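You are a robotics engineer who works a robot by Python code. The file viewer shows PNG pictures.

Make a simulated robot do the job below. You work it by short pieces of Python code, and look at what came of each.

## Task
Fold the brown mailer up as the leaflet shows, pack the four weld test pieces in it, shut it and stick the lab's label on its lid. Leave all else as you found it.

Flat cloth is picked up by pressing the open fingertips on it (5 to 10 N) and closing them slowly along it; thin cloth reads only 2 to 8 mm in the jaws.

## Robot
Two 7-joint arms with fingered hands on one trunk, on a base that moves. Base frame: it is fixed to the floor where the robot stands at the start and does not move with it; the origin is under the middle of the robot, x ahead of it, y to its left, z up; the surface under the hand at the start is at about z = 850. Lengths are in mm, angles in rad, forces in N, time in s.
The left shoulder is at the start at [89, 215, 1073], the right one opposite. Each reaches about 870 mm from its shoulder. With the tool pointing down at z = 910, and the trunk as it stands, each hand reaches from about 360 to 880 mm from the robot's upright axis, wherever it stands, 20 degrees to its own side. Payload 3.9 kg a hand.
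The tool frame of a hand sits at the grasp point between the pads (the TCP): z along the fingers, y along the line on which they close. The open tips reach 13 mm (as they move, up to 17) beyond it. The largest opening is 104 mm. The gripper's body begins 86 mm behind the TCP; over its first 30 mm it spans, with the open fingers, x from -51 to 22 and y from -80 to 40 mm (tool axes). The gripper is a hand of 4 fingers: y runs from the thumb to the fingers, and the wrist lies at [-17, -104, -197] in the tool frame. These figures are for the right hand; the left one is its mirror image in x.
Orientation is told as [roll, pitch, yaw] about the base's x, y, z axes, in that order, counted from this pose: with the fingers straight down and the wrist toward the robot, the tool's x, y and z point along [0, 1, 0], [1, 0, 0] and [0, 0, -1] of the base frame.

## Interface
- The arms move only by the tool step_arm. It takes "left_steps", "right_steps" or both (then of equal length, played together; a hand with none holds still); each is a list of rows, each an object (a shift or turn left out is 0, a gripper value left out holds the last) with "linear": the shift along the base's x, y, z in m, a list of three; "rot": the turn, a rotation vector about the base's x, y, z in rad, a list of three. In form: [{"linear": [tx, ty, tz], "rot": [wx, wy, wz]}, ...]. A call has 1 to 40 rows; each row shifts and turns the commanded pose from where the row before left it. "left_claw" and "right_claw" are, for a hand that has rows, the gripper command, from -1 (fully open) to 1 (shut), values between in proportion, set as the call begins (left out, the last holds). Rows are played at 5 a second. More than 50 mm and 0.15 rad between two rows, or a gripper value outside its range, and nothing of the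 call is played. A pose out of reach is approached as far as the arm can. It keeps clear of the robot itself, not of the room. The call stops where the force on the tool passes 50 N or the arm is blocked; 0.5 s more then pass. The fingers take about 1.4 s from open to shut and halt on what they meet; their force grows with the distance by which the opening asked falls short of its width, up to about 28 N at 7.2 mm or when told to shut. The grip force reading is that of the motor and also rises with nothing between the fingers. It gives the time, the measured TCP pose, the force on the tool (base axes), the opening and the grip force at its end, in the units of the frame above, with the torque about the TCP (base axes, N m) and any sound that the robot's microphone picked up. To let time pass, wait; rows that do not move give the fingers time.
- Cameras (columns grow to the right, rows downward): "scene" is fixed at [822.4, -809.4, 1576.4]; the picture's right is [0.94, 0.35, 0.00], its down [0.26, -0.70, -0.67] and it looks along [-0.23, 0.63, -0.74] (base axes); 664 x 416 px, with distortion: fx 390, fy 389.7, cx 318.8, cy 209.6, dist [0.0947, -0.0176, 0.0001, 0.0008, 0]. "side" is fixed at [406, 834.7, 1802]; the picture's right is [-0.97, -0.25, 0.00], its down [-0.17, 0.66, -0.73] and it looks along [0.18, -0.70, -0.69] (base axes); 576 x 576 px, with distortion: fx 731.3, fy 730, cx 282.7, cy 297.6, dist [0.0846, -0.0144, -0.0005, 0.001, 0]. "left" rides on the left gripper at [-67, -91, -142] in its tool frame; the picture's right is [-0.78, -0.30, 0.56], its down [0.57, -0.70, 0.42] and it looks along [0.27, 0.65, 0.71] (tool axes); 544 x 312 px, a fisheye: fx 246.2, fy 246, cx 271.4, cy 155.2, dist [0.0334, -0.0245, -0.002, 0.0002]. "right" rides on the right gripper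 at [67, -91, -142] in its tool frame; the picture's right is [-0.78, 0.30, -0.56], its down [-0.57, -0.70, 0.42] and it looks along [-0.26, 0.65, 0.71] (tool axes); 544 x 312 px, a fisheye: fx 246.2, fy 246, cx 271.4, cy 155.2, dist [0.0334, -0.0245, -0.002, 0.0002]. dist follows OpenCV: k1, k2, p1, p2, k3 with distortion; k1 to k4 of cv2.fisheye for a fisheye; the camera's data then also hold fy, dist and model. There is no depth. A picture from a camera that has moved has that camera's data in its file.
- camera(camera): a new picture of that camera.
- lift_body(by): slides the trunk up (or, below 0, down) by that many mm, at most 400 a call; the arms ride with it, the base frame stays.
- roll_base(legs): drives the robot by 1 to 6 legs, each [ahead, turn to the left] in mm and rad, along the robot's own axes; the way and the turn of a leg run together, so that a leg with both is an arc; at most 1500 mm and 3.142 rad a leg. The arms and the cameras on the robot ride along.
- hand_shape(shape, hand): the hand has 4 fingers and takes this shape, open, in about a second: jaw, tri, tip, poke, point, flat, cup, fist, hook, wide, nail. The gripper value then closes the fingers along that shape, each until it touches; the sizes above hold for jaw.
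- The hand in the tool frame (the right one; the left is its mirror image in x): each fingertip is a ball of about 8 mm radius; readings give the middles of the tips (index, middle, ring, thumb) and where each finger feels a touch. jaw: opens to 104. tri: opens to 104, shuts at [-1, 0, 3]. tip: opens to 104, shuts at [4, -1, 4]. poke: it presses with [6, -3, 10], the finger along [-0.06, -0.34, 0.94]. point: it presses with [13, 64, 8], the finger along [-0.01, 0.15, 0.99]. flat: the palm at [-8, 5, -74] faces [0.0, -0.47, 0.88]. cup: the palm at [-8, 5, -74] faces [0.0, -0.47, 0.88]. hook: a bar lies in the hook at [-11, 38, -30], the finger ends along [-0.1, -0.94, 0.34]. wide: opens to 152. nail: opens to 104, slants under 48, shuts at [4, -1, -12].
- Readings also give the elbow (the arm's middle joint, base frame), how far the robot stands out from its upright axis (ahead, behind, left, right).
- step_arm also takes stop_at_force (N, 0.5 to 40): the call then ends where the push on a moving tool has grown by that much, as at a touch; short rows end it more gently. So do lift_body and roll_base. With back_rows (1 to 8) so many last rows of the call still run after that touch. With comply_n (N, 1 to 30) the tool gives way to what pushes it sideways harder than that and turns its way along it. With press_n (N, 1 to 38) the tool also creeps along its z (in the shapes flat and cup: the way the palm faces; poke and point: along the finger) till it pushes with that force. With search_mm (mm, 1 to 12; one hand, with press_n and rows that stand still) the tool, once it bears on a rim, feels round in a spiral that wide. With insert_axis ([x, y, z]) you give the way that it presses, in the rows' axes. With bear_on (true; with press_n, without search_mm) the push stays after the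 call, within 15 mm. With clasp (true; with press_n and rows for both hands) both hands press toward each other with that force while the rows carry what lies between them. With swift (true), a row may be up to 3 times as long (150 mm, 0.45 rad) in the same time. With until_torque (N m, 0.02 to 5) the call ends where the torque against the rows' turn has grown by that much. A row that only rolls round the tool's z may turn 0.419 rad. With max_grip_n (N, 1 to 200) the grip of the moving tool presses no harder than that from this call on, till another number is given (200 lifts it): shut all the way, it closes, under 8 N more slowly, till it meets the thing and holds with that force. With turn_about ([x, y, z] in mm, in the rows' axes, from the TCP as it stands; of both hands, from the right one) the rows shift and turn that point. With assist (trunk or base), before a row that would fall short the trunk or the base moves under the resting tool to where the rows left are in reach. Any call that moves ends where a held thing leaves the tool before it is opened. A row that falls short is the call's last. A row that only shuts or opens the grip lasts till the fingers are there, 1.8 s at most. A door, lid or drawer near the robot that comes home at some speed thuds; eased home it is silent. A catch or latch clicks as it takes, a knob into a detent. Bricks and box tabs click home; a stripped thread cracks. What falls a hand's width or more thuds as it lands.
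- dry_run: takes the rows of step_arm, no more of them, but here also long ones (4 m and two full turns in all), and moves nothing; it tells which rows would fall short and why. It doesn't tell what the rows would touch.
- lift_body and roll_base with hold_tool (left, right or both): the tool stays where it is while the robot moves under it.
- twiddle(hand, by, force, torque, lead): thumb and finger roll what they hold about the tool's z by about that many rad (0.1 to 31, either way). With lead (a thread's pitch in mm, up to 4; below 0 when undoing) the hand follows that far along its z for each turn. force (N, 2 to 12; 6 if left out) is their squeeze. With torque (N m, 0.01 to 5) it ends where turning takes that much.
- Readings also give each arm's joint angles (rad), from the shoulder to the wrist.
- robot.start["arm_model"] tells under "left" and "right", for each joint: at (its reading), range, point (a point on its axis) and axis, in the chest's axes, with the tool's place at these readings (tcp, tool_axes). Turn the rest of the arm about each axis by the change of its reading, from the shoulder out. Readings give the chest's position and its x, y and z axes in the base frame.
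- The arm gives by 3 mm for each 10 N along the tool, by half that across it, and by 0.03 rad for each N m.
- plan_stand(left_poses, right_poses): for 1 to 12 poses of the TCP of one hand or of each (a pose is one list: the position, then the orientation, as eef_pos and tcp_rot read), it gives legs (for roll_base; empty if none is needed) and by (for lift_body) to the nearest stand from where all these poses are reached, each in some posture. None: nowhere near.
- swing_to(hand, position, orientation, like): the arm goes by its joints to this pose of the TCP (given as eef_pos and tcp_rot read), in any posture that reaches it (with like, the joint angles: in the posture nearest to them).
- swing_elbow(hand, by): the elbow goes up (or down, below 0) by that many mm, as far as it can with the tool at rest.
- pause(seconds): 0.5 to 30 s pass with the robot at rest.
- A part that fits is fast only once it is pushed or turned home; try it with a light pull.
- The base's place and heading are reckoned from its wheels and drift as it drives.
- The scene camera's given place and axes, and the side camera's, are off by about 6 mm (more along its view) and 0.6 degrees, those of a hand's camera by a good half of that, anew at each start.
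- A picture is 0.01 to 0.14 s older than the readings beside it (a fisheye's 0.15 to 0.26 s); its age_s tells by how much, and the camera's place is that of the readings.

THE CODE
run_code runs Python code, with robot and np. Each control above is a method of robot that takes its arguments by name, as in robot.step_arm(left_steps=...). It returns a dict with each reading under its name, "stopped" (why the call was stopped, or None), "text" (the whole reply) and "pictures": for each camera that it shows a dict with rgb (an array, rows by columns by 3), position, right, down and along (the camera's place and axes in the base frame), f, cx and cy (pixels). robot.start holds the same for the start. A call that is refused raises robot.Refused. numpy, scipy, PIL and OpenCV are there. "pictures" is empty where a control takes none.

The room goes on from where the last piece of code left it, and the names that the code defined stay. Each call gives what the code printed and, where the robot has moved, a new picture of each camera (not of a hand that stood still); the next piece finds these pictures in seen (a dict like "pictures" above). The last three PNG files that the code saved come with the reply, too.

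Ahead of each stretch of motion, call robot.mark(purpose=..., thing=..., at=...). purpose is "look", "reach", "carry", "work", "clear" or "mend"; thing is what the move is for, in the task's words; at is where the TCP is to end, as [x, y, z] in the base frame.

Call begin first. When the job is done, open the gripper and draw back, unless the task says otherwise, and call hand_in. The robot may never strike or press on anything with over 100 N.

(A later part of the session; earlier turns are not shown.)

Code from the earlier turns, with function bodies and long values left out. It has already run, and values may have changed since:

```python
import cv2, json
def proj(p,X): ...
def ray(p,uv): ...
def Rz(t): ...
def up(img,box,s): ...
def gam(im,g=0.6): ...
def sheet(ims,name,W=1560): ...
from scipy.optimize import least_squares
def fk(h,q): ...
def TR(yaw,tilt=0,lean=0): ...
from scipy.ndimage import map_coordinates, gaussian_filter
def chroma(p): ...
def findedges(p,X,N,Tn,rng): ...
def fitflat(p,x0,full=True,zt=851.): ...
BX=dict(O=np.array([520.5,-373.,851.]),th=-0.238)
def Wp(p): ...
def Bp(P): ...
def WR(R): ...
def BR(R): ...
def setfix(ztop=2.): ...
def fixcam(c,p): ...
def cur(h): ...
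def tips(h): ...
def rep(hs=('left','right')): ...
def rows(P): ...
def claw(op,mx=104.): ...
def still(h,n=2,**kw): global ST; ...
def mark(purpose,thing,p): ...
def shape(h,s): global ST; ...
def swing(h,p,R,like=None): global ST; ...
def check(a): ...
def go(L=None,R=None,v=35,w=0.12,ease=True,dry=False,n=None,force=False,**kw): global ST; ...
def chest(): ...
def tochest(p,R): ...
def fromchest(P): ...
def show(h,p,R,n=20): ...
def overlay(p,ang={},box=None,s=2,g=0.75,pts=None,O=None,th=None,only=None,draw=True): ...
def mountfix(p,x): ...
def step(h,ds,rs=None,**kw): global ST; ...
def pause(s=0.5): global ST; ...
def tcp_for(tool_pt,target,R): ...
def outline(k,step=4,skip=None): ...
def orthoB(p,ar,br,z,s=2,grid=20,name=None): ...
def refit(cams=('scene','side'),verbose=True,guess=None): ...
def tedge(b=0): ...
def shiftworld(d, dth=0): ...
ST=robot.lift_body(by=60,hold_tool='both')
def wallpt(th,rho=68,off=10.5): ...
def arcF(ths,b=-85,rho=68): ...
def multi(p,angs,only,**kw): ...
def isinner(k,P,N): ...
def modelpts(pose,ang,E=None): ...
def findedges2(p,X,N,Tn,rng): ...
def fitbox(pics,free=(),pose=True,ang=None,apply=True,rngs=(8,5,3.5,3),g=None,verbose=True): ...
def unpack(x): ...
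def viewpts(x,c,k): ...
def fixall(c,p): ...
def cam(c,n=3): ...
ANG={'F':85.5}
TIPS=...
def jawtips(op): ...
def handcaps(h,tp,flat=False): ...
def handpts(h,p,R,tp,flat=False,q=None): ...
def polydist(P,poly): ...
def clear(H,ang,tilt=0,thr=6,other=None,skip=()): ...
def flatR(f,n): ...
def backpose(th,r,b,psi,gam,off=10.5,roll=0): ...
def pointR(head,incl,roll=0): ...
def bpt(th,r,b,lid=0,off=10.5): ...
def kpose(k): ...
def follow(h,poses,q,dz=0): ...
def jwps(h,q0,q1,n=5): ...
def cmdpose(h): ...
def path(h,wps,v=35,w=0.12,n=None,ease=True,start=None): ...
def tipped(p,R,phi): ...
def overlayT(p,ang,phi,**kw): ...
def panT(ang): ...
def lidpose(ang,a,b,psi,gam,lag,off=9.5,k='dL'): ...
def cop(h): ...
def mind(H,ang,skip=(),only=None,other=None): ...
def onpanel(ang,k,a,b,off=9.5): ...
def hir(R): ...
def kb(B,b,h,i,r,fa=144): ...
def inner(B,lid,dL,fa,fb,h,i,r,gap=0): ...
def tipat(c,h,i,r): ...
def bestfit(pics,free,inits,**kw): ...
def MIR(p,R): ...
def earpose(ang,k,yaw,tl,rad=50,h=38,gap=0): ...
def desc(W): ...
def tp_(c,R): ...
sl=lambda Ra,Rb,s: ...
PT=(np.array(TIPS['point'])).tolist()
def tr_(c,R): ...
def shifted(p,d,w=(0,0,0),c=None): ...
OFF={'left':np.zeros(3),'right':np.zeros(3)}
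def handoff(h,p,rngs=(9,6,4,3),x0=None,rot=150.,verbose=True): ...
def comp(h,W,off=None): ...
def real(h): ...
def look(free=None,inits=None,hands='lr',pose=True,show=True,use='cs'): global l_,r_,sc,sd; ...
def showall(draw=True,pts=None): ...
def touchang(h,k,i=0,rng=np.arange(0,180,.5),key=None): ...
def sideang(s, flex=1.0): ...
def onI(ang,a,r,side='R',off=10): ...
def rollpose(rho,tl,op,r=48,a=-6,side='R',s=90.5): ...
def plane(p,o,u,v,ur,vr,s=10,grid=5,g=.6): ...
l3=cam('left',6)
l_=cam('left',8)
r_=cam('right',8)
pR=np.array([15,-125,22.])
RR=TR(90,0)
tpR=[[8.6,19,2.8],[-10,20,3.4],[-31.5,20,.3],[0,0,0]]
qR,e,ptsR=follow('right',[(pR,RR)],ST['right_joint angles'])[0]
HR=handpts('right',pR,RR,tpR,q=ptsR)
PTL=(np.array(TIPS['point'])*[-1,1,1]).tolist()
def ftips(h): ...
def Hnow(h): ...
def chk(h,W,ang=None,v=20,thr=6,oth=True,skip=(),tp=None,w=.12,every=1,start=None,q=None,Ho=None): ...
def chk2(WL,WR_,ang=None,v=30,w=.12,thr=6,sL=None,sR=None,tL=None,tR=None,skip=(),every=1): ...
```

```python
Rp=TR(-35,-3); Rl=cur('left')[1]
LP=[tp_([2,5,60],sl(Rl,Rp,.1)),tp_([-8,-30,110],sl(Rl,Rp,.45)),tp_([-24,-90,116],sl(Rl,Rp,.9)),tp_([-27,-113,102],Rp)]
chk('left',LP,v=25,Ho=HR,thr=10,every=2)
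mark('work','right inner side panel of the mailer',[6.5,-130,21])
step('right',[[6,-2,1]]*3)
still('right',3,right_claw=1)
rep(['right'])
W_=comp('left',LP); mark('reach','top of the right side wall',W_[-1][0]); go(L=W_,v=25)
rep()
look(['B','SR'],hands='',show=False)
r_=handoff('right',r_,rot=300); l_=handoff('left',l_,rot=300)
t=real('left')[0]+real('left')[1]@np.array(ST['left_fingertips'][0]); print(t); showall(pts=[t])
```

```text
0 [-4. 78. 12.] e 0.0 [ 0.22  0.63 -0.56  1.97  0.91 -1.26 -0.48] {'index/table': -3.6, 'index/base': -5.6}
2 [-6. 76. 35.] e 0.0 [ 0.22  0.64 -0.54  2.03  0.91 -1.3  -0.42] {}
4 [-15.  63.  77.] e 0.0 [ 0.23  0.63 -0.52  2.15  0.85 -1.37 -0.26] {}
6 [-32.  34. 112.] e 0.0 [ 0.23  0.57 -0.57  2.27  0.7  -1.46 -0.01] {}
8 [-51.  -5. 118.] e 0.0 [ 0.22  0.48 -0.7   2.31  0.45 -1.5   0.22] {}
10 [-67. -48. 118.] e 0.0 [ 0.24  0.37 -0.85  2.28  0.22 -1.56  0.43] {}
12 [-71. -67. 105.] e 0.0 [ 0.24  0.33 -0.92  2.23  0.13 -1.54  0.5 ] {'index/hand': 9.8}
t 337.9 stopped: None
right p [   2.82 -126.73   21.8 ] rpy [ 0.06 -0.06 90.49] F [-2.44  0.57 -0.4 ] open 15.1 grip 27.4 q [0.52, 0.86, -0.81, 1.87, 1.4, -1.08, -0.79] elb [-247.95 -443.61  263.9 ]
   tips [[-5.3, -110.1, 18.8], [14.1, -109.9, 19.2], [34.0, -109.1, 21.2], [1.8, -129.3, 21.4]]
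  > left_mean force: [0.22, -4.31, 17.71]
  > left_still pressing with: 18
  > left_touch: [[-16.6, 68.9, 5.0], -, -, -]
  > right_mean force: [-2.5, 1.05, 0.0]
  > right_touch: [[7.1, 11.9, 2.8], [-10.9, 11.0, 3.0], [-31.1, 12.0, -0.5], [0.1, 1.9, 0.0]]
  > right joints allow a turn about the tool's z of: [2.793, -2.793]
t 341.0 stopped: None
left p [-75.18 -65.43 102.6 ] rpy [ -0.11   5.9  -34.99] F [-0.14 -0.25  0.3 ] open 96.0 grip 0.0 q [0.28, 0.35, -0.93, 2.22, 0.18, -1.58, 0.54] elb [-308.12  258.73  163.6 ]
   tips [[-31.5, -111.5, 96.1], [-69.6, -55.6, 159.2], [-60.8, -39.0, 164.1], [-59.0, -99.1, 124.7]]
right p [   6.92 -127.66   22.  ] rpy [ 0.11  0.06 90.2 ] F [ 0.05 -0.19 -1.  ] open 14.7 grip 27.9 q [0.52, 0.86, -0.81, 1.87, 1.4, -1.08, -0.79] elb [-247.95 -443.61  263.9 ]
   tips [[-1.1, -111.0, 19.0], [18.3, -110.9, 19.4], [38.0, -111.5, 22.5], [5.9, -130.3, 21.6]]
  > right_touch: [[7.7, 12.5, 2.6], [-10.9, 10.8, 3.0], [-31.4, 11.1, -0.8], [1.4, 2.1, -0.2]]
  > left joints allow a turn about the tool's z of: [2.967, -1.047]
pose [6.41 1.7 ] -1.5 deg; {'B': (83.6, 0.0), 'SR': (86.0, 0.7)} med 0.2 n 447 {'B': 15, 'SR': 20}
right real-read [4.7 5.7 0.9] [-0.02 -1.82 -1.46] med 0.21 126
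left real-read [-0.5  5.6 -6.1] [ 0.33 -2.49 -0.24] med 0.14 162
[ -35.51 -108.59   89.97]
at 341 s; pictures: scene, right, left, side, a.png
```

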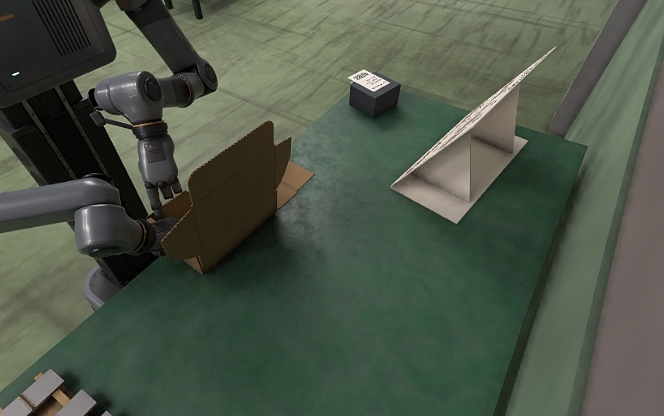

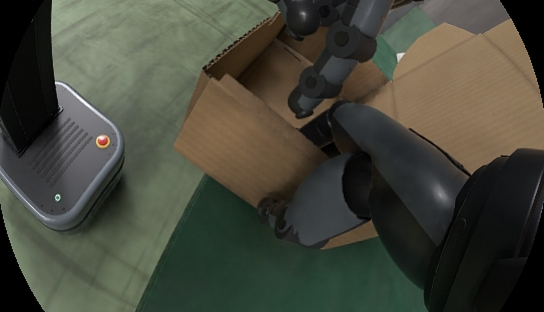

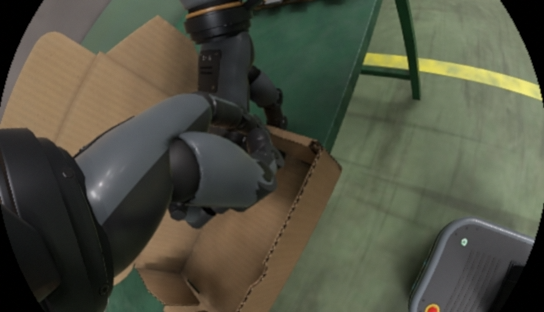

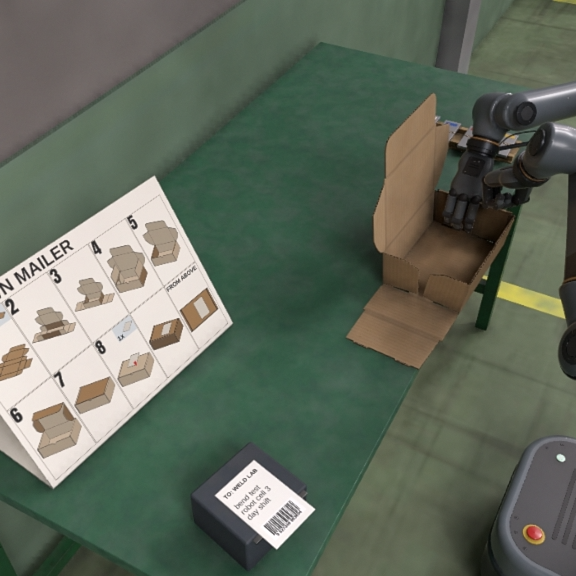

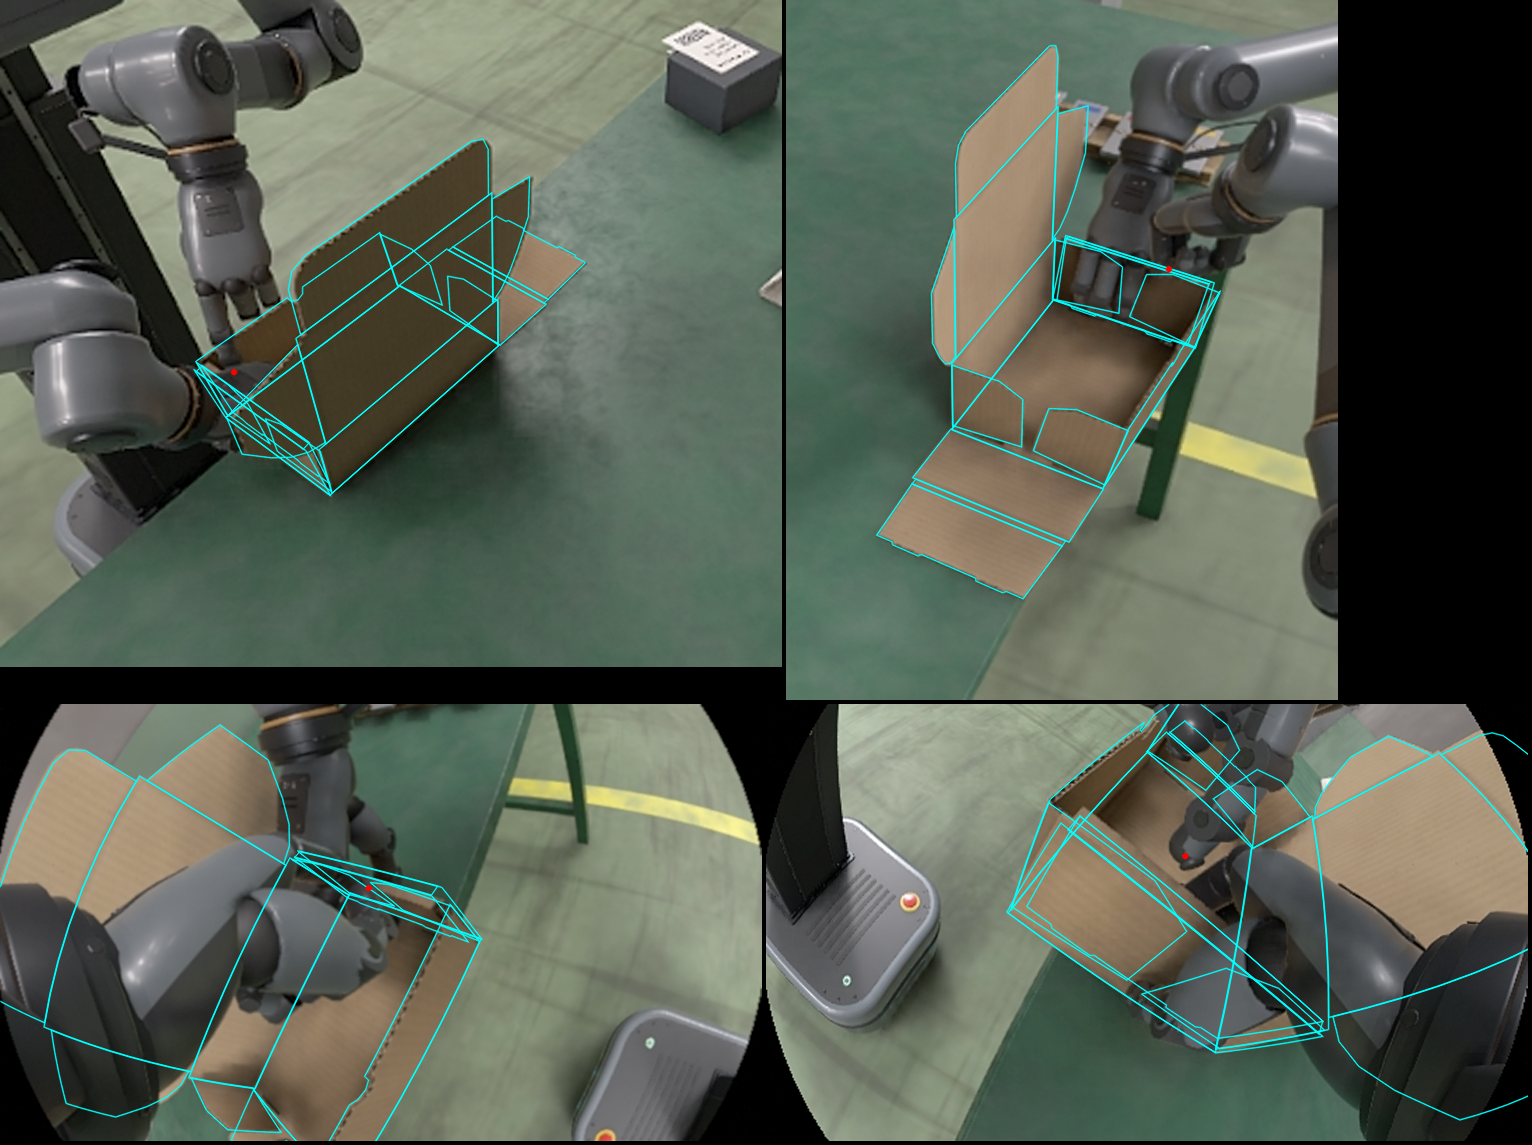

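```python
sc=cam('scene',6); sd=cam('side',6); l0=cam('left',6); r0=cam('right',6)
ANG.update(SR=89,TR=80,IR=101)
def jointfit(free,rot=600,rngs=(6,4,3,3),pics=None,pri=.1):
    pics=pics or dict(sc=sc,sd=sd,left=l0,right=r0)
    x=np.r_[BX['O'][:2],BX['th'],[ANG.get(k,0) for k in free],OFF['left'],0,0,0,OFF['right'],0,0,0]; x0=x.copy(); n=len(free)
    A=lambda y:{**ANG,**dict(zip(free,y[3:3+n]))}
    def P(y):
        o=dict(pics)
        if 'left' in o: o['left']=shifted(pics['left'],y[3+n:6+n],y[6+n:9+n],np.array(ST['left_eef_pos']))
        if 'right' in o: o['right']=shifted(pics['right'],y[9+n:12+n],y[12+n:15+n],np.array(ST['right_eef_pos']))
        return o
    for p in pics.values(): p.setdefault('ch',gaussian_filter(chroma(p),0.4))
    for rng in rngs:
        X,N,T,K=modelpts(x[:3],A(x)); ob={k:findedges2(p,X,N,T,rng) for k,p in P(x).items()}
        def f(y):
            X=modelpts(y[:3],A(y))[0]; o=P(y)
            return np.concatenate([np.sum((proj(o[k],X[ok])-tg[ok])*nn[ok],1) for k,(ok,tg,nn) in ob.items()]+[(y[:3]-x0[:3])*[.05,.05,10],(y[3:3+n]-x0[3:3+n])*pri,y[3+n:6+n]*.05,y[6+n:9+n]*rot,y[9+n:12+n]*.05,y[12+n:15+n]*rot])
        r=least_squares(lambda y:np.r_[(lambda e:np.r_[np.sign(e[:-15-n])*np.sqrt(.36*np.log1p((e[:-15-n]/.6)**2)),e[-15-n:]])(f(y))],x,x_scale=[1,1,.003]+[1]*n+[1,1,1,.003,.003,.003]*2); x=r.x
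    print('pose',Bp([x[0],x[1],BX['O'][2]])[:2],round(np.degrees(x[2]-BX['th']),2),{k:round(float(v),1) for k,v in zip(free,x[3:3+n])},'L',x[3+n:6+n],np.degrees(x[6+n:9+n]),'R',x[9+n:12+n],np.degrees(x[12+n:]),{k:int(v[0].sum()) for k,v in ob.items()})
    o=P(x); ANG.update({k:float(v) for k,v in A(x).items()}); BX.update(O=np.array([x[0],x[1],BX['O'][2]]),th=x[2])
    if 'left' in o: OFF['left']=x[3+n:6+n]
    if 'right' in o: OFF['right']=x[9+n:12+n]
    return o
o=jointfit(['F','B','SR','lid','phi'])
t=real('left')[0]+real('left')[1]@np.array(ST['left_fingertips'][0]); print(t,real('right')[0])
sheet([overlay(o['right'],ANG,(160,40,380,200),s=3.5,pts=[t],only=['SR','TR','F']),overlay(o['left'],ANG,(200,80,380,220),s=4,pts=[t],only=['SR','TR','F']),overlay(sd,ANG,(420,160,540,260),s=6,pts=[t],draw=False),overlay(o['right'],ANG,(160,40,380,200),s=3.5,draw=False)],'a.png',W=1600)
```

```text
pose [-0.05 -0.37] 0.08 {'F': 83.8, 'B': 83.4, 'SR': 89.6, 'lid': 0.5, 'phi': -0.3} L [1.21 5.01 0.25] [ 0.06 -0.03 -0.15] R [5.95 4.96 1.62] [ 0.06  0.01 -0.09] {'sc': 80, 'sd': 368, 'left': 169, 'right': 144}
[ -33.86 -108.71   96.35] [   9.73 -123.98   23.62]
at 341 s; pictures: a.png
```

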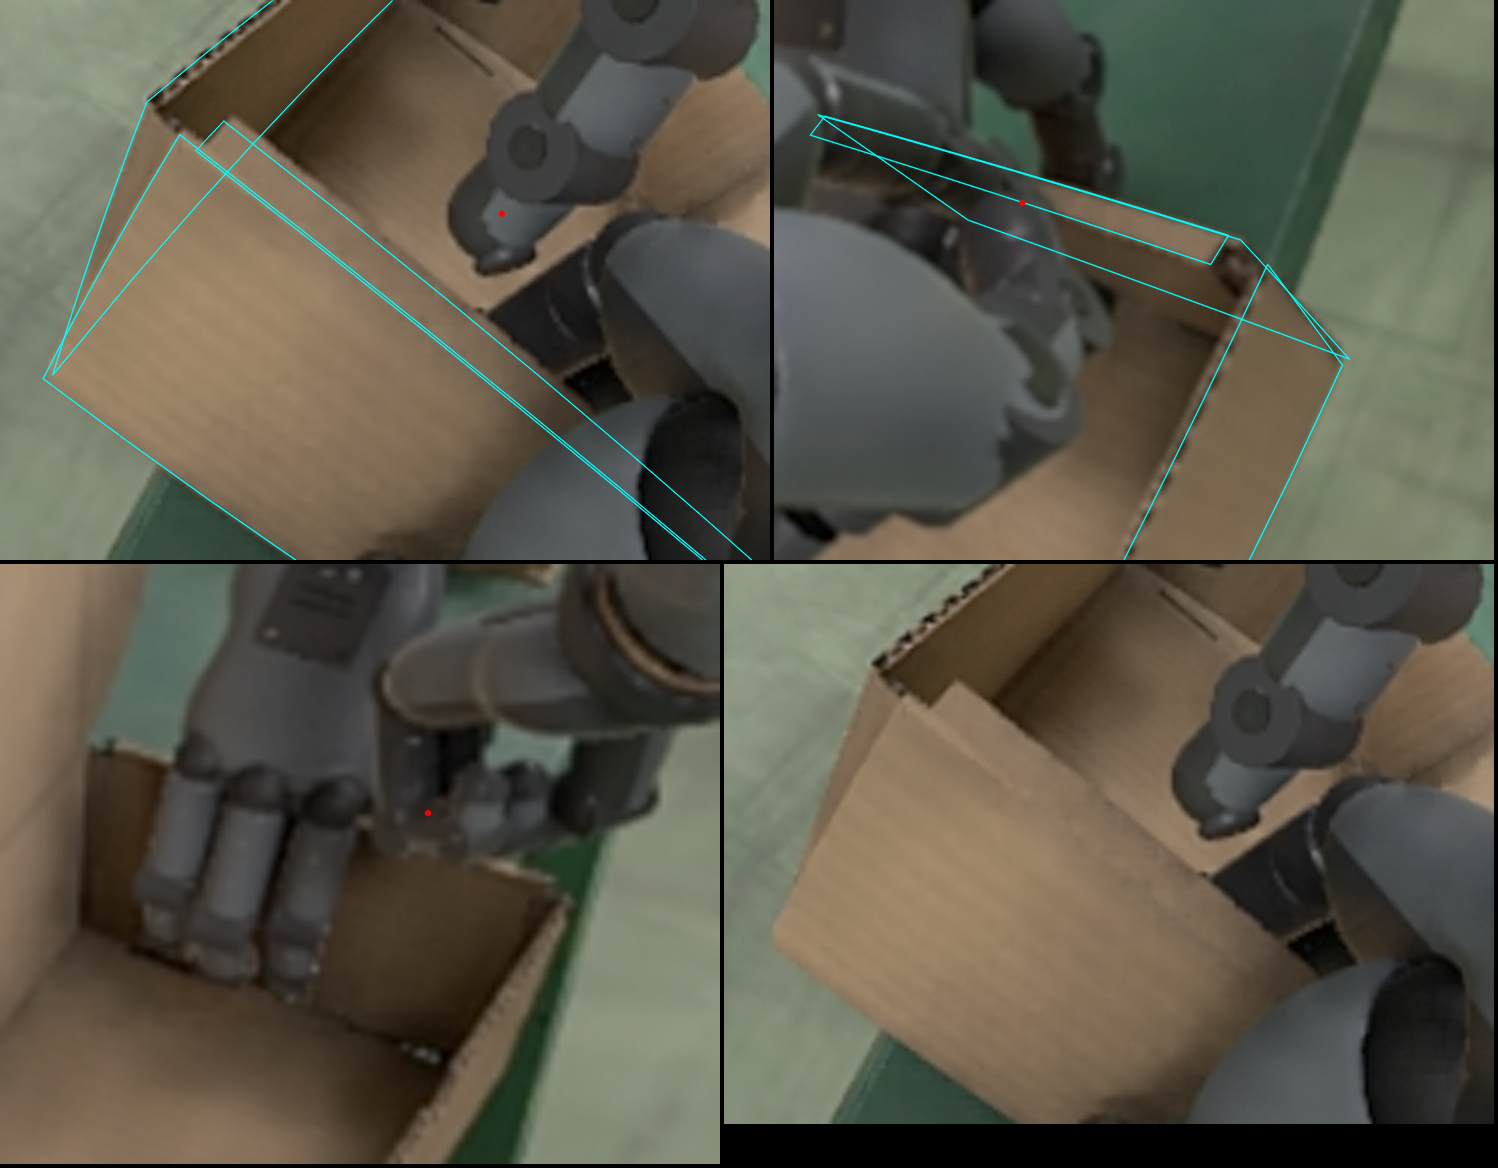

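```python
mark('work','top of the right side wall',cur('left')[0]+[4,0,-12])
step('left',[[2,0,-3]]*2+[[0,0,-1.5]]*10,stop_at_force=18)
rep()
t=real('left')[0]+real('left')[1]@np.array(ST['left_fingertips'][0]); print(t)
if ST['left_touch'][0]: print(real('left')[0]+real('left')[1]@np.array(ST['left_touch'][0]))
sd=cam('side',6); l_=cam('left',4); r_=cam('right',4)
sheet([overlay(r_,ANG,(160,40,380,200),s=3.5,draw=False),overlay(l_,ANG,(200,80,380,220),s=4,draw=False),overlay(sd,ANG,(420,160,540,260),s=6,draw=False)],'a.png',W=1600)
```

```text
t 343.9 stopped: stopped in row 12 (left hand): the force on the tool changed by as much as was asked; the commanded pose now lies on the row's line, as far along as the tool got
left p [-73.65 -70.23  93.1 ] rpy [ -0.52   2.98 -34.13] F [ 0.37 -0.2   0.8 ] open 0.0 grip 0.0 q [0.25, 0.37, -0.94, 2.21, 0.15, -1.48, 0.53] elb [-330.82  258.76  157.4 ]
   tips [[-28.8, -116.3, 88.9], [-70.4, -58.4, 149.5], [-62.0, -41.4, 154.2], [-57.9, -102.9, 117.0]]
right p [   5.08 -129.07   21.2 ] rpy [-0.   -0.06 91.63] F [-0.22  1.08  1.3 ] open 14.6 grip 28.4 q [0.52, 0.86, -0.81, 1.87, 1.41, -1.08, -0.8] elb [-245.4  -454.34  264.7 ]
   tips [[-3.4, -112.6, 18.2], [16.0, -112.0, 18.6], [35.7, -112.1, 21.8], [4.2, -131.7, 20.8]]
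  > left_touch: [[-15.2, 65.5, 5.8], -, -, -]
  > right_touch: [[7.8, 11.8, 3.5], [-10.7, 10.7, 3.6], [-30.7, 9.5, 0.5], [0.9, 1.3, 0.0]]
  > left joints allow a turn about the tool's z of: [2.967, -1.047]
  > stopped in row 12 (left hand): the force on the tool changed by as much as was asked; the commanded pose now lies on the row's line, as far along as the tool got
[ -27.56 -111.25   89.19]
[ -27.1  -114.39   84.29]
at 344 s; pictures: scene, left, side, a.png
```

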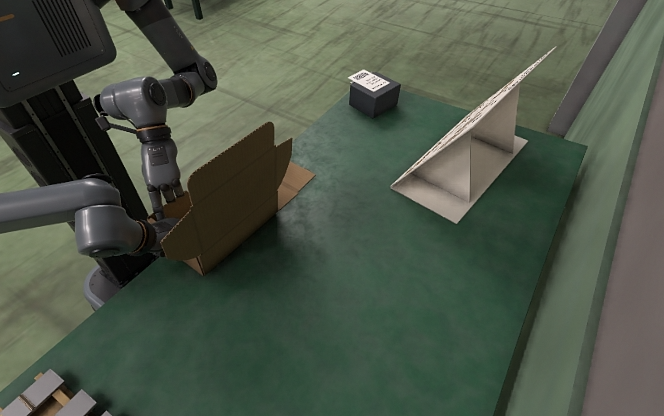

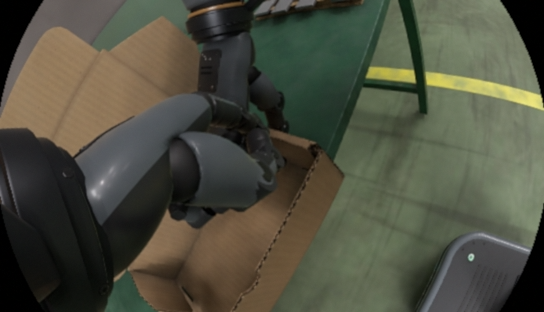

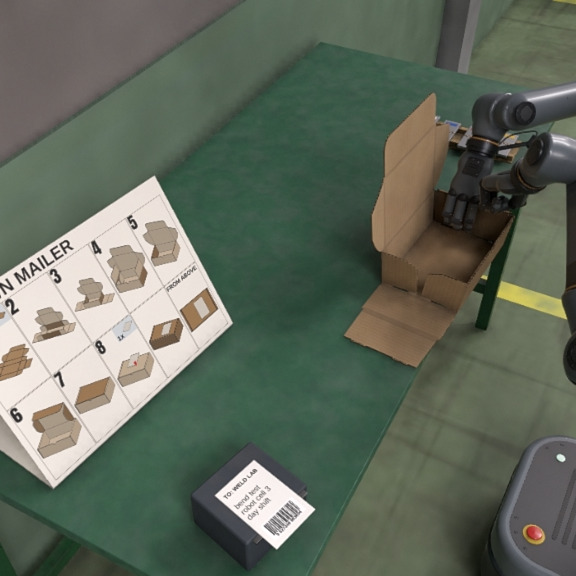

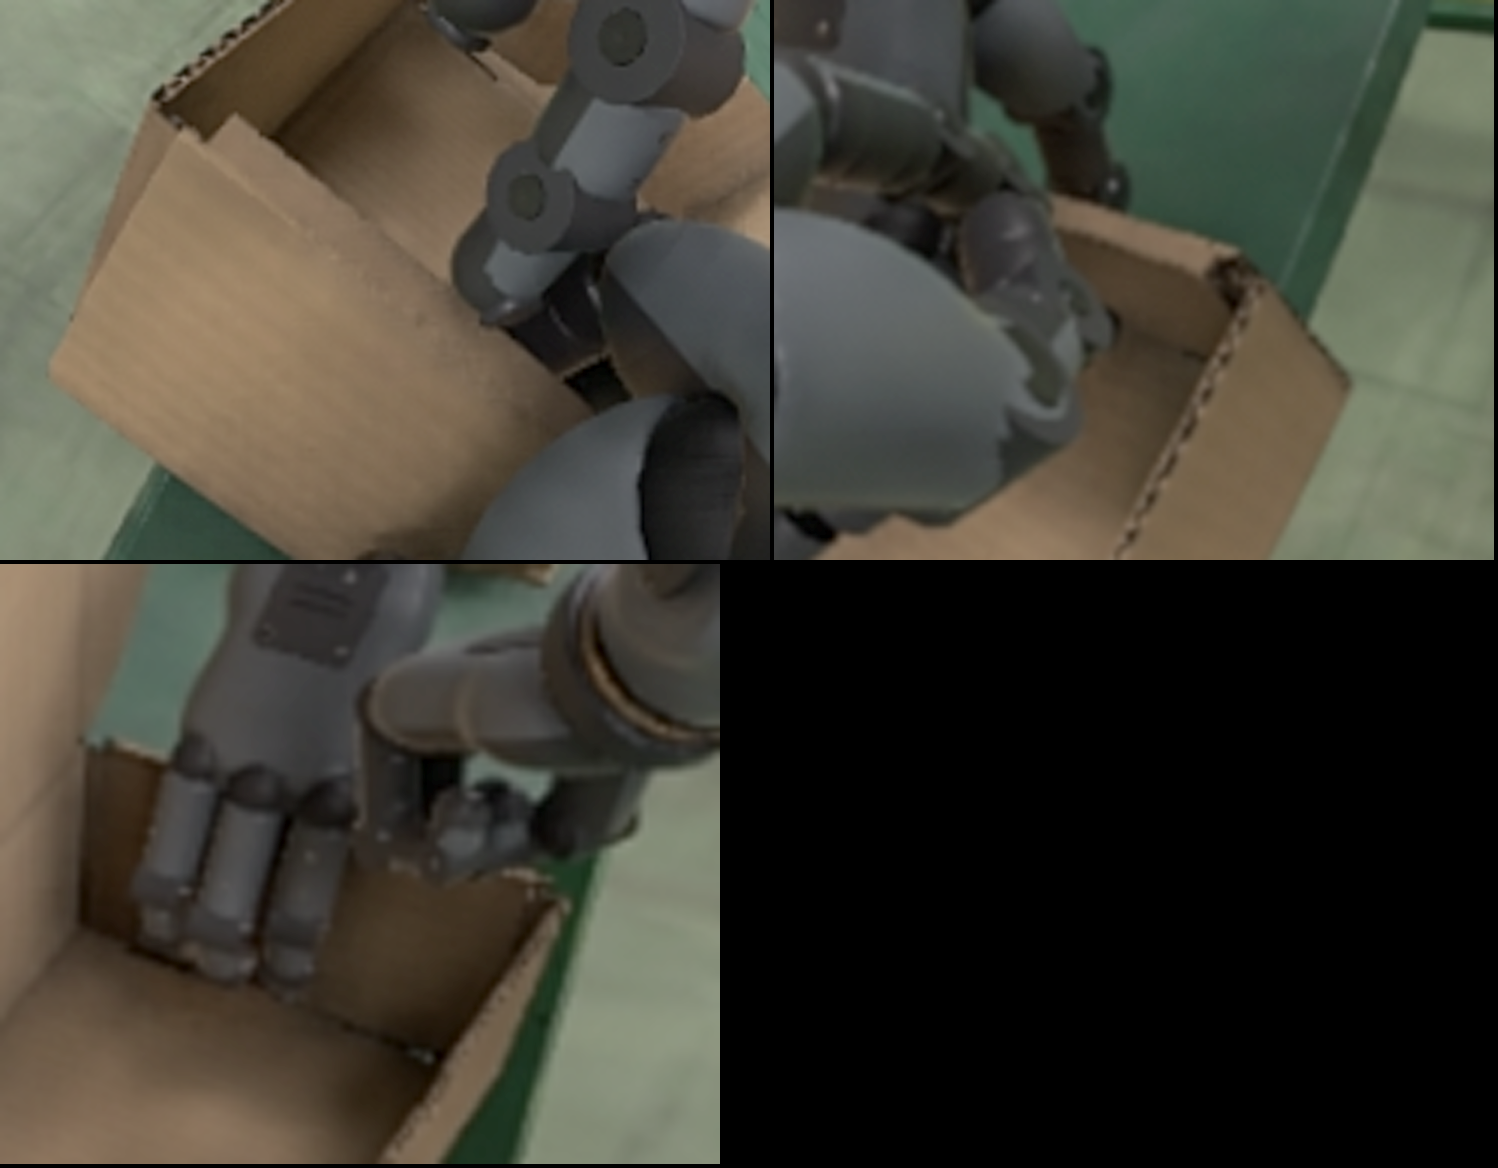

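```python
sc=cam('scene',6); sd=cam('side',8); l0=cam('left',8); r0=cam('right',8)
o=jointfit(['F','B','SR','lid','phi'])
def zoom(p,box,s,g=.7,step=10):
    im=gam(up(p['rgb'],box,s),g).copy()
    for x in range((box[0]//step+1)*step,box[2],step):
        c=int((x-box[0]+.5)*s); cv2.line(im,(c,0),(c,8),(255,255,0),1); cv2.putText(im,str(x),(c+2,18),0,.4,(255,255,0),1)
    for y in range((box[1]//step+1)*step,box[3],step):
        c=int((y-box[1]+.5)*s); cv2.line(im,(0,c),(8,c),(255,255,0),1); cv2.putText(im,str(y),(10,c+4),0,.4,(255,255,0),1)
    return im
sheet([zoom(o['right'],(195,55,255,105),12),zoom(o['left'],(280,125,340,175),12),zoom(sd,(425,215,525,260),14,g=.6)],'a.png',W=1600)
print(Bp(o['left']['position']),Bp(o['right']['position']))
```

```text
pose [ 2.  -0.5] -0.64 {'F': 83.9, 'B': 82.9, 'SR': 89.6, 'lid': 1.3, 'phi': -0.2} L [1.18 4.84 2.39] [-0.02 -0.04 -0.05] R [6.14 4.12 1.04] [ 0.06 -0.   -0.07] {'sc': 83, 'sd': 363, 'left': 158, 'right': 131}
[-179.83  -70.96  237.7 ] [ -58.24 -212.91  163.49]
at 344 s; pictures: a.png
```

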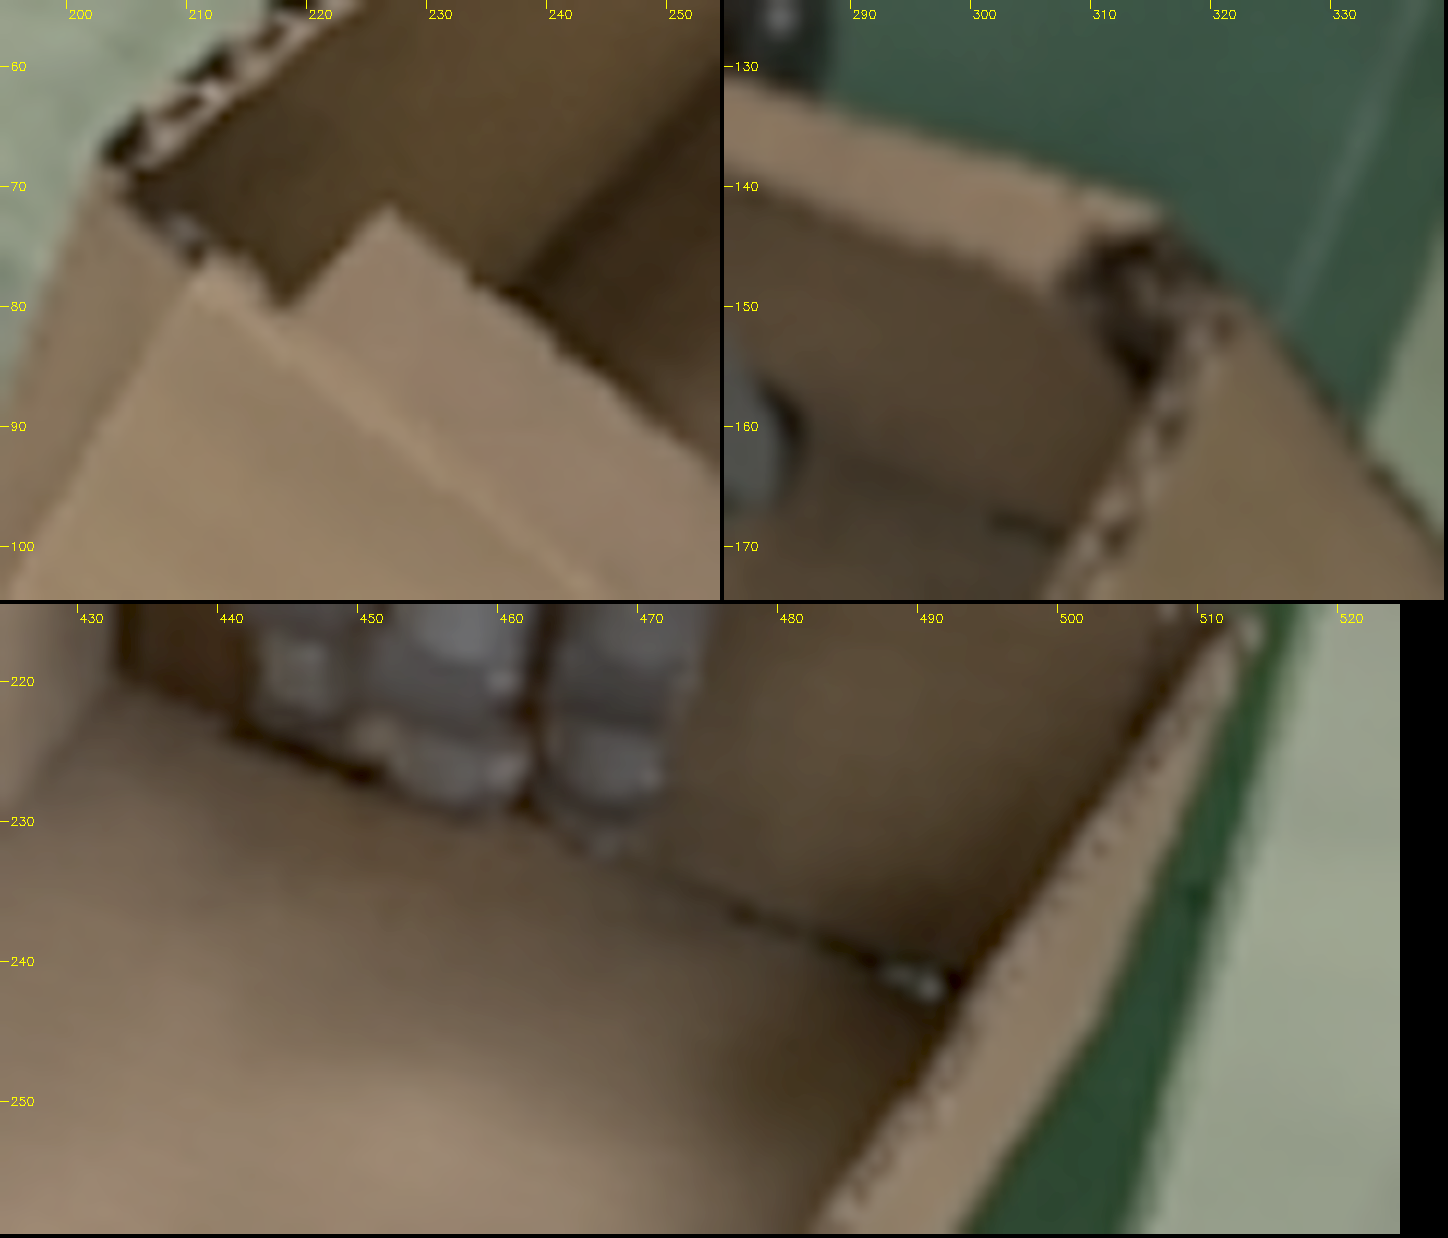

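```python
def rayB(p,uv):
    d=ray(p,uv); d=d[1] if isinstance(d,tuple) else d
    return Bp(p['position']),np.array(d).reshape(3)@Rz(BX['th'])
def lineA(obs):
    A=[];b=[]
    for p,uv in obs:
        c,d=rayB(p,uv); n=np.array([d[2],-d[1]]); n/=np.linalg.norm(n); A.append(n); b.append(n@c[1:])
    return np.linalg.lstsq(np.array(A),np.array(b),rcond=None)[0]
R_,L_=o['right'],o['left']
print('inner',lineA([(R_,(227,72)),(R_,(250,90)),(L_,(290,142)),(L_,(303,147.5))]))
print('outer',lineA([(R_,(222,84.5)),(R_,(240,98)),(L_,(290,134)),(L_,(310,140.5))]))
def onB(p,uv,ax,val):
    c,d=rayB(p,uv); return c+d*(val-c[ax])/d[ax]
print('front wall top corner',onB(R_,(203,68),1,-117.5),onB(L_,(321,150),1,-117.5))
print('outer top front',onB(R_,(211,78),1,-120.7),onB(R_,(215,76),1,-118.5))
print('foot L',onB(L_,(293,164),2,2),onB(L_,(305,168.5),2,2),'side',onB(sd,(437,221),2,2),onB(sd,(446,225.3),2,2),onB(sd,(480,238),2,2),onB(sd,(489,241.5),2,2))
```

```text
inner [-112.09   82.39]
outer [-119.65   80.32]
front wall top corner [ -83.55 -117.5    79.14] [ -78.54 -117.5    71.15]
outer top front [ -76.56 -120.7    79.98] [ -75.76 -118.5    80.71]
foot L [ -10.47 -109.59    2.  ] [ -28.44 -109.99    2.  ] side [  66.37 -115.9     2.  ] [  44.55 -112.21    2.  ] [ -30.68 -109.46    2.  ] [ -50.19 -108.3     2.  ]
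at 344 s; pictures: none, as the robot has not moved
```

```python
p,R=real('left'); print(p+R@np.array(ST['left_touch'][0]),p+R@np.array(ST['left_fingertips'][0]))
Rq=TR(-34,-11); W_=comp('left',[tp_([-27,-108.5,91.5],Rq)])
mark('work','top of the right side wall',W_[-1][0]-[0,0,4])
go(L=W_,n=2,ease=False)
p,R=real('left'); print(p+R@np.array(ST['left_fingertips'][0]),ST['left_touch'] if 'left_touch' in ST else None)
still('left',8,press_n=28,bear_on=True)
rep()
p,R=real('left'); print(p+R@np.array(ST['left_touch'][0]),p+R@np.array(ST['left_fingertips'][0]))
sd=cam('side',6); l_=cam('left',4); r_=cam('right',4)
sheet([overlay(r_,ANG,(160,40,380,200),s=3.5,draw=False),overlay(l_,ANG,(200,80,380,220),s=4,draw=False),overlay(sd,ANG,(420,160,540,260),s=6,draw=False)],'a.png',W=1600)
```

```text
[ -27.8  -114.39   86.43] [ -28.3  -111.25   91.33]
[ -27.35 -110.85   93.13] [[-14.0, 70.6, 5.6], None, None, None]
t 346.7 stopped: None
left p [-73.52 -69.52  96.6 ] rpy [ -0.63   7.33 -34.18] F [-4.61  2.32 27.1 ] open 95.7 grip 0.0 q [0.31, 0.33, -0.91, 2.17, 0.24, -1.58, 0.51] elb [-313.13  245.27  162.6 ]
   tips [[-29.9, -115.4, 87.5], [-66.7, -60.0, 153.1], [-58.0, -43.2, 157.9], [-56.3, -103.1, 118.0]]
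right p [   4.25 -129.03   20.9 ] rpy [-0.11  0.11 92.1 ] F [ 3.89 -0.03 -0.1 ] open 13.3 grip 28.3 q [0.52, 0.86, -0.81, 1.86, 1.41, -1.08, -0.8] elb [-242.34 -456.56  264.7 ]
   tips [[-4.3, -112.6, 17.9], [15.0, -111.9, 18.3], [34.7, -111.8, 21.5], [3.3, -131.7, 20.5]]
  > left_mean force: [-2.9, 2.86, 21.61]
  > left_still pressing with: 28
  > left_touch: [[-13.8, 69.4, 4.8], -, -, -]
  > right_mean force: [3.38, -0.41, 0.12]
  > right_touch: [[7.9, 12.1, 4.2], [-11.1, 10.8, 3.6], [-31.5, 9.6, -0.5], [1.1, 1.7, 0.0]]
  > left joints allow a turn about the tool's z of: [2.793, -0.873]
[ -23.68 -114.48   85.52] [ -28.72 -110.52   89.87]
at 347 s; pictures: scene, left, side, a.png
```

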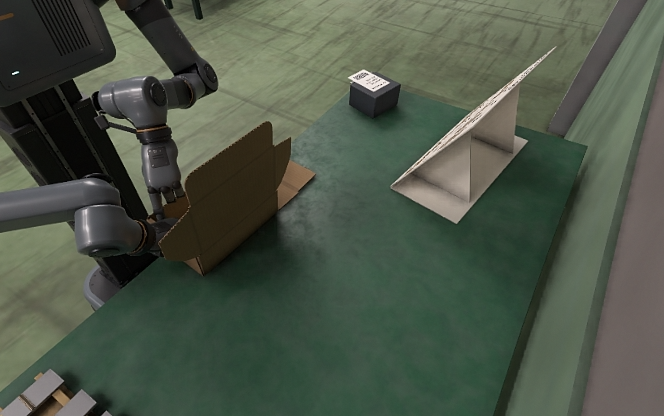

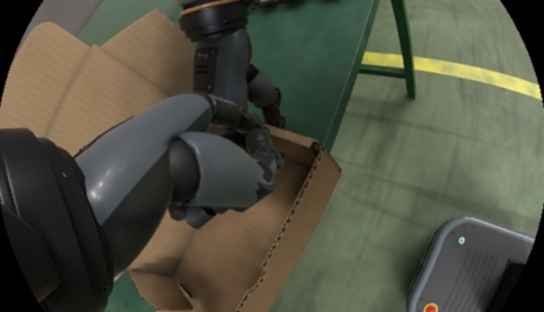

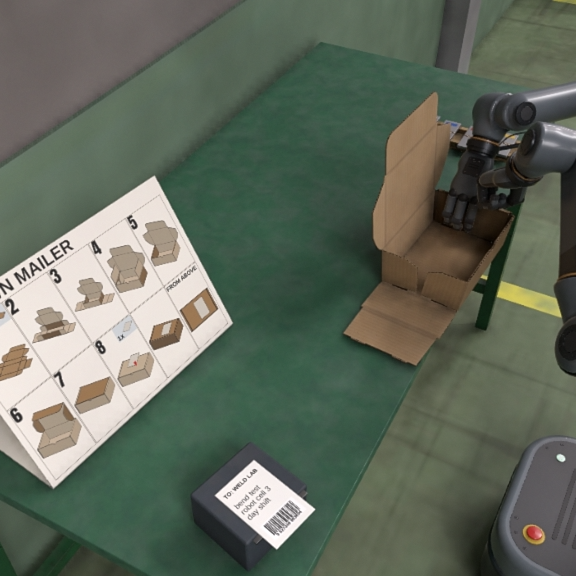

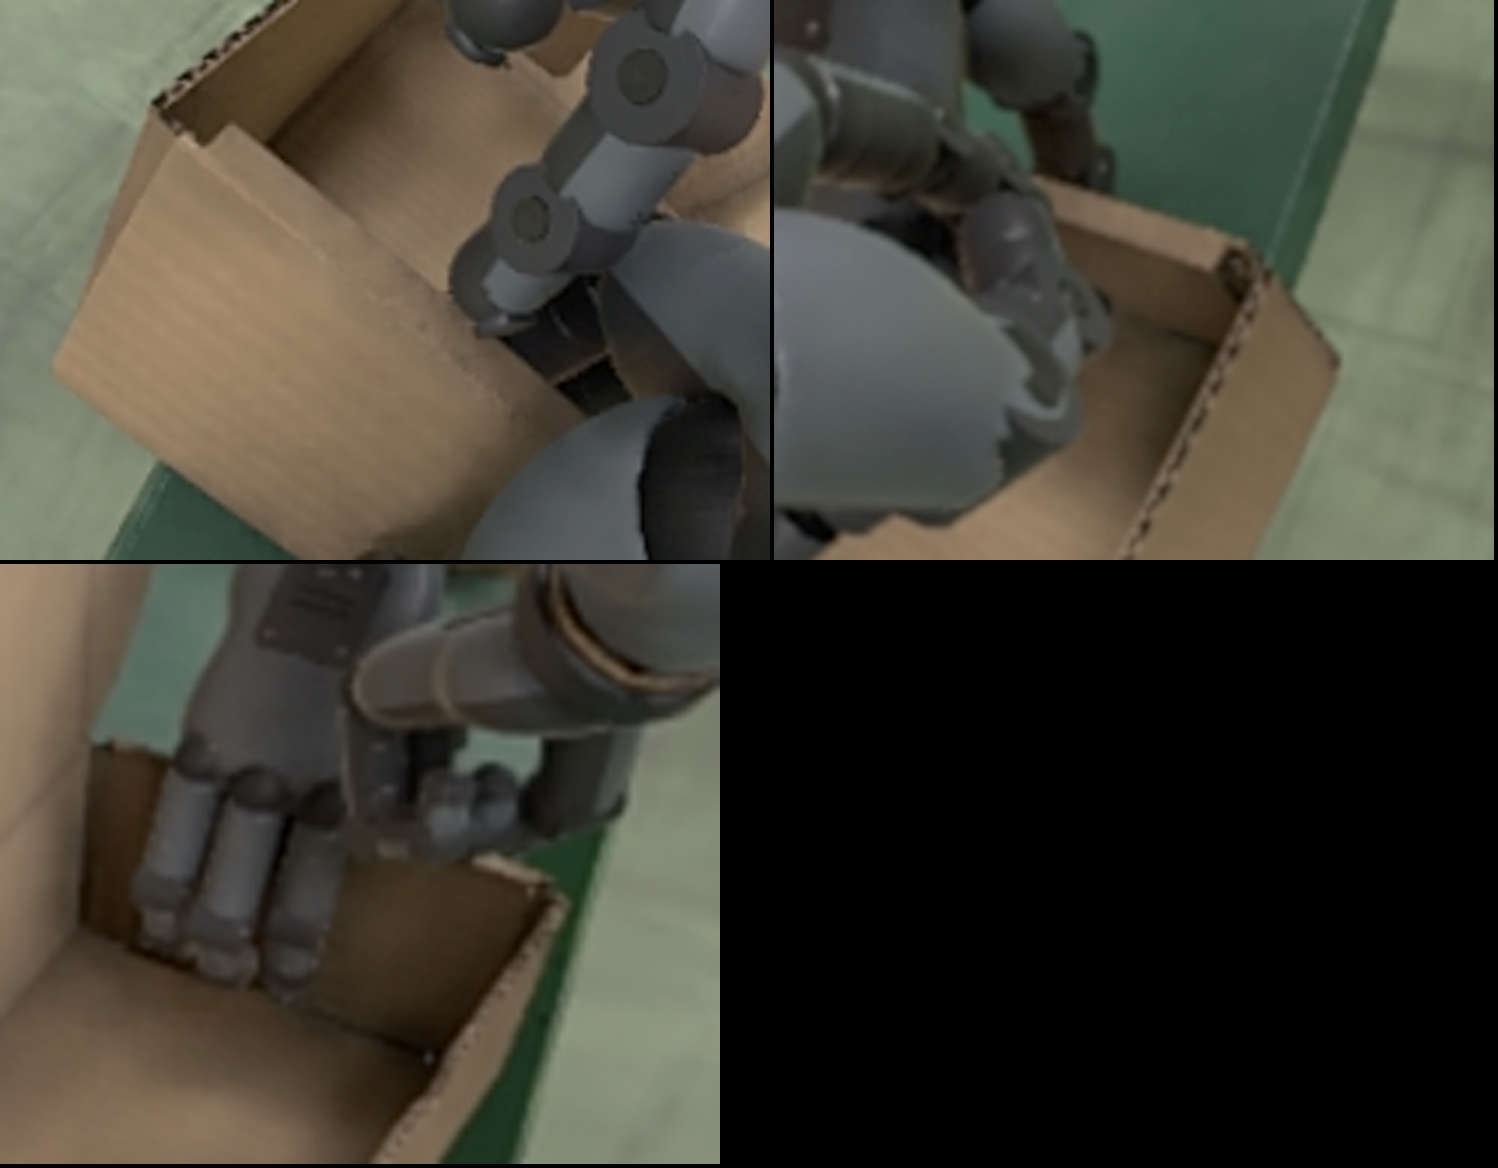

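```python
sc=cam('scene',6); sd=cam('side',8); l0=cam('left',8); r0=cam('right',8)
o=jointfit(['F','B','SR','lid','phi'])
sheet([zoom(o['right'],(195,55,255,105),12),zoom(o['left'],(280,125,340,175),12),zoom(sd,(425,215,525,260),14,g=.6)],'a.png',W=1600)
```

```text
pose [ 0.89 -1.41] -0.39 {'F': 85.7, 'B': 82.6, 'SR': 89.5, 'lid': 0.4, 'phi': 1.3} L [-2.6   4.67  5.  ] [-0.06 -0.    0.13] R [ 6.09  5.42 -0.88] [ 0.02  0.04 -0.1 ] {'sc': 80, 'sd': 364, 'left': 135, 'right': 145}
at 347 s; pictures: a.png
```

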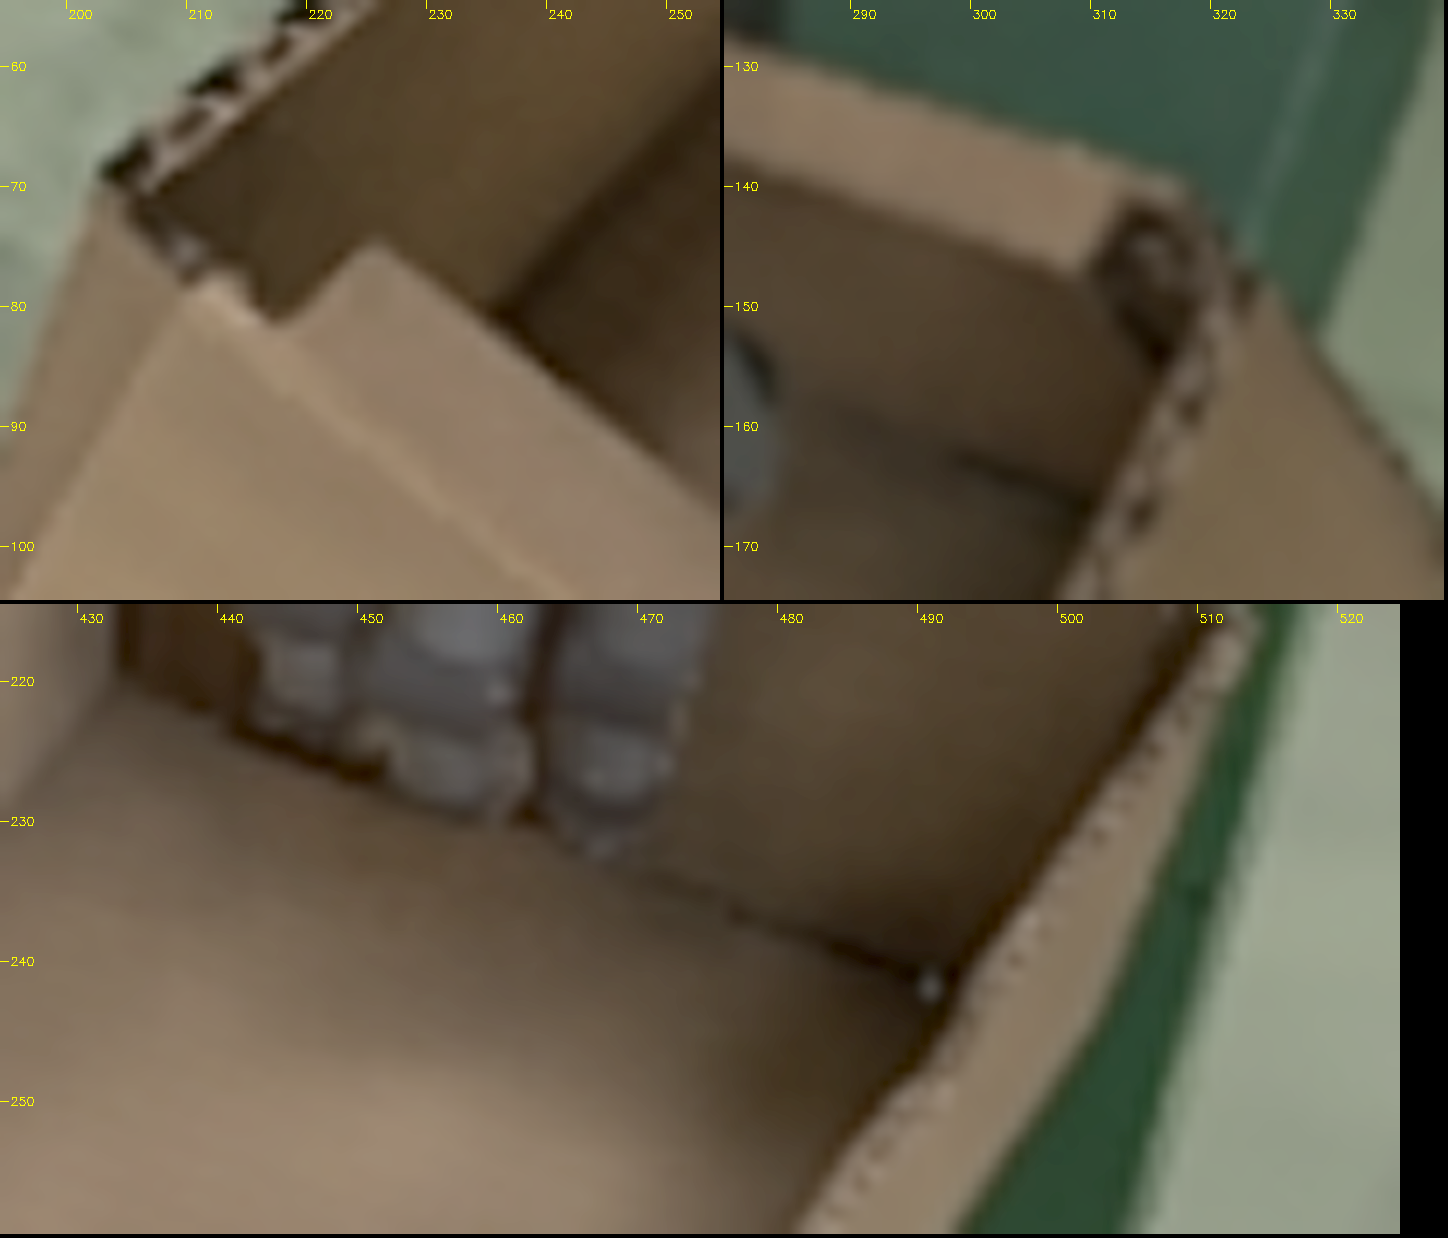

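```python
R_,L_=o['right'],o['left']
print('inner',lineA([(R_,(226,75)),(R_,(250,94)),(L_,(290,141)),(L_,(308,147))]))
print('outer',lineA([(R_,(222,86.5)),(R_,(240,101)),(L_,(290,131)),(L_,(310,137.5))]))
print(tedge(-114)); p,R=real('left'); print(p+R@np.array(ST['left_touch'][0]))
showall()
```

```text
inner [-111.98   77.91]
outer [-120.43   77.51]
-41.322783431776735
[ -27.54 -113.4    88.13]
at 347 s; pictures: a.png
```

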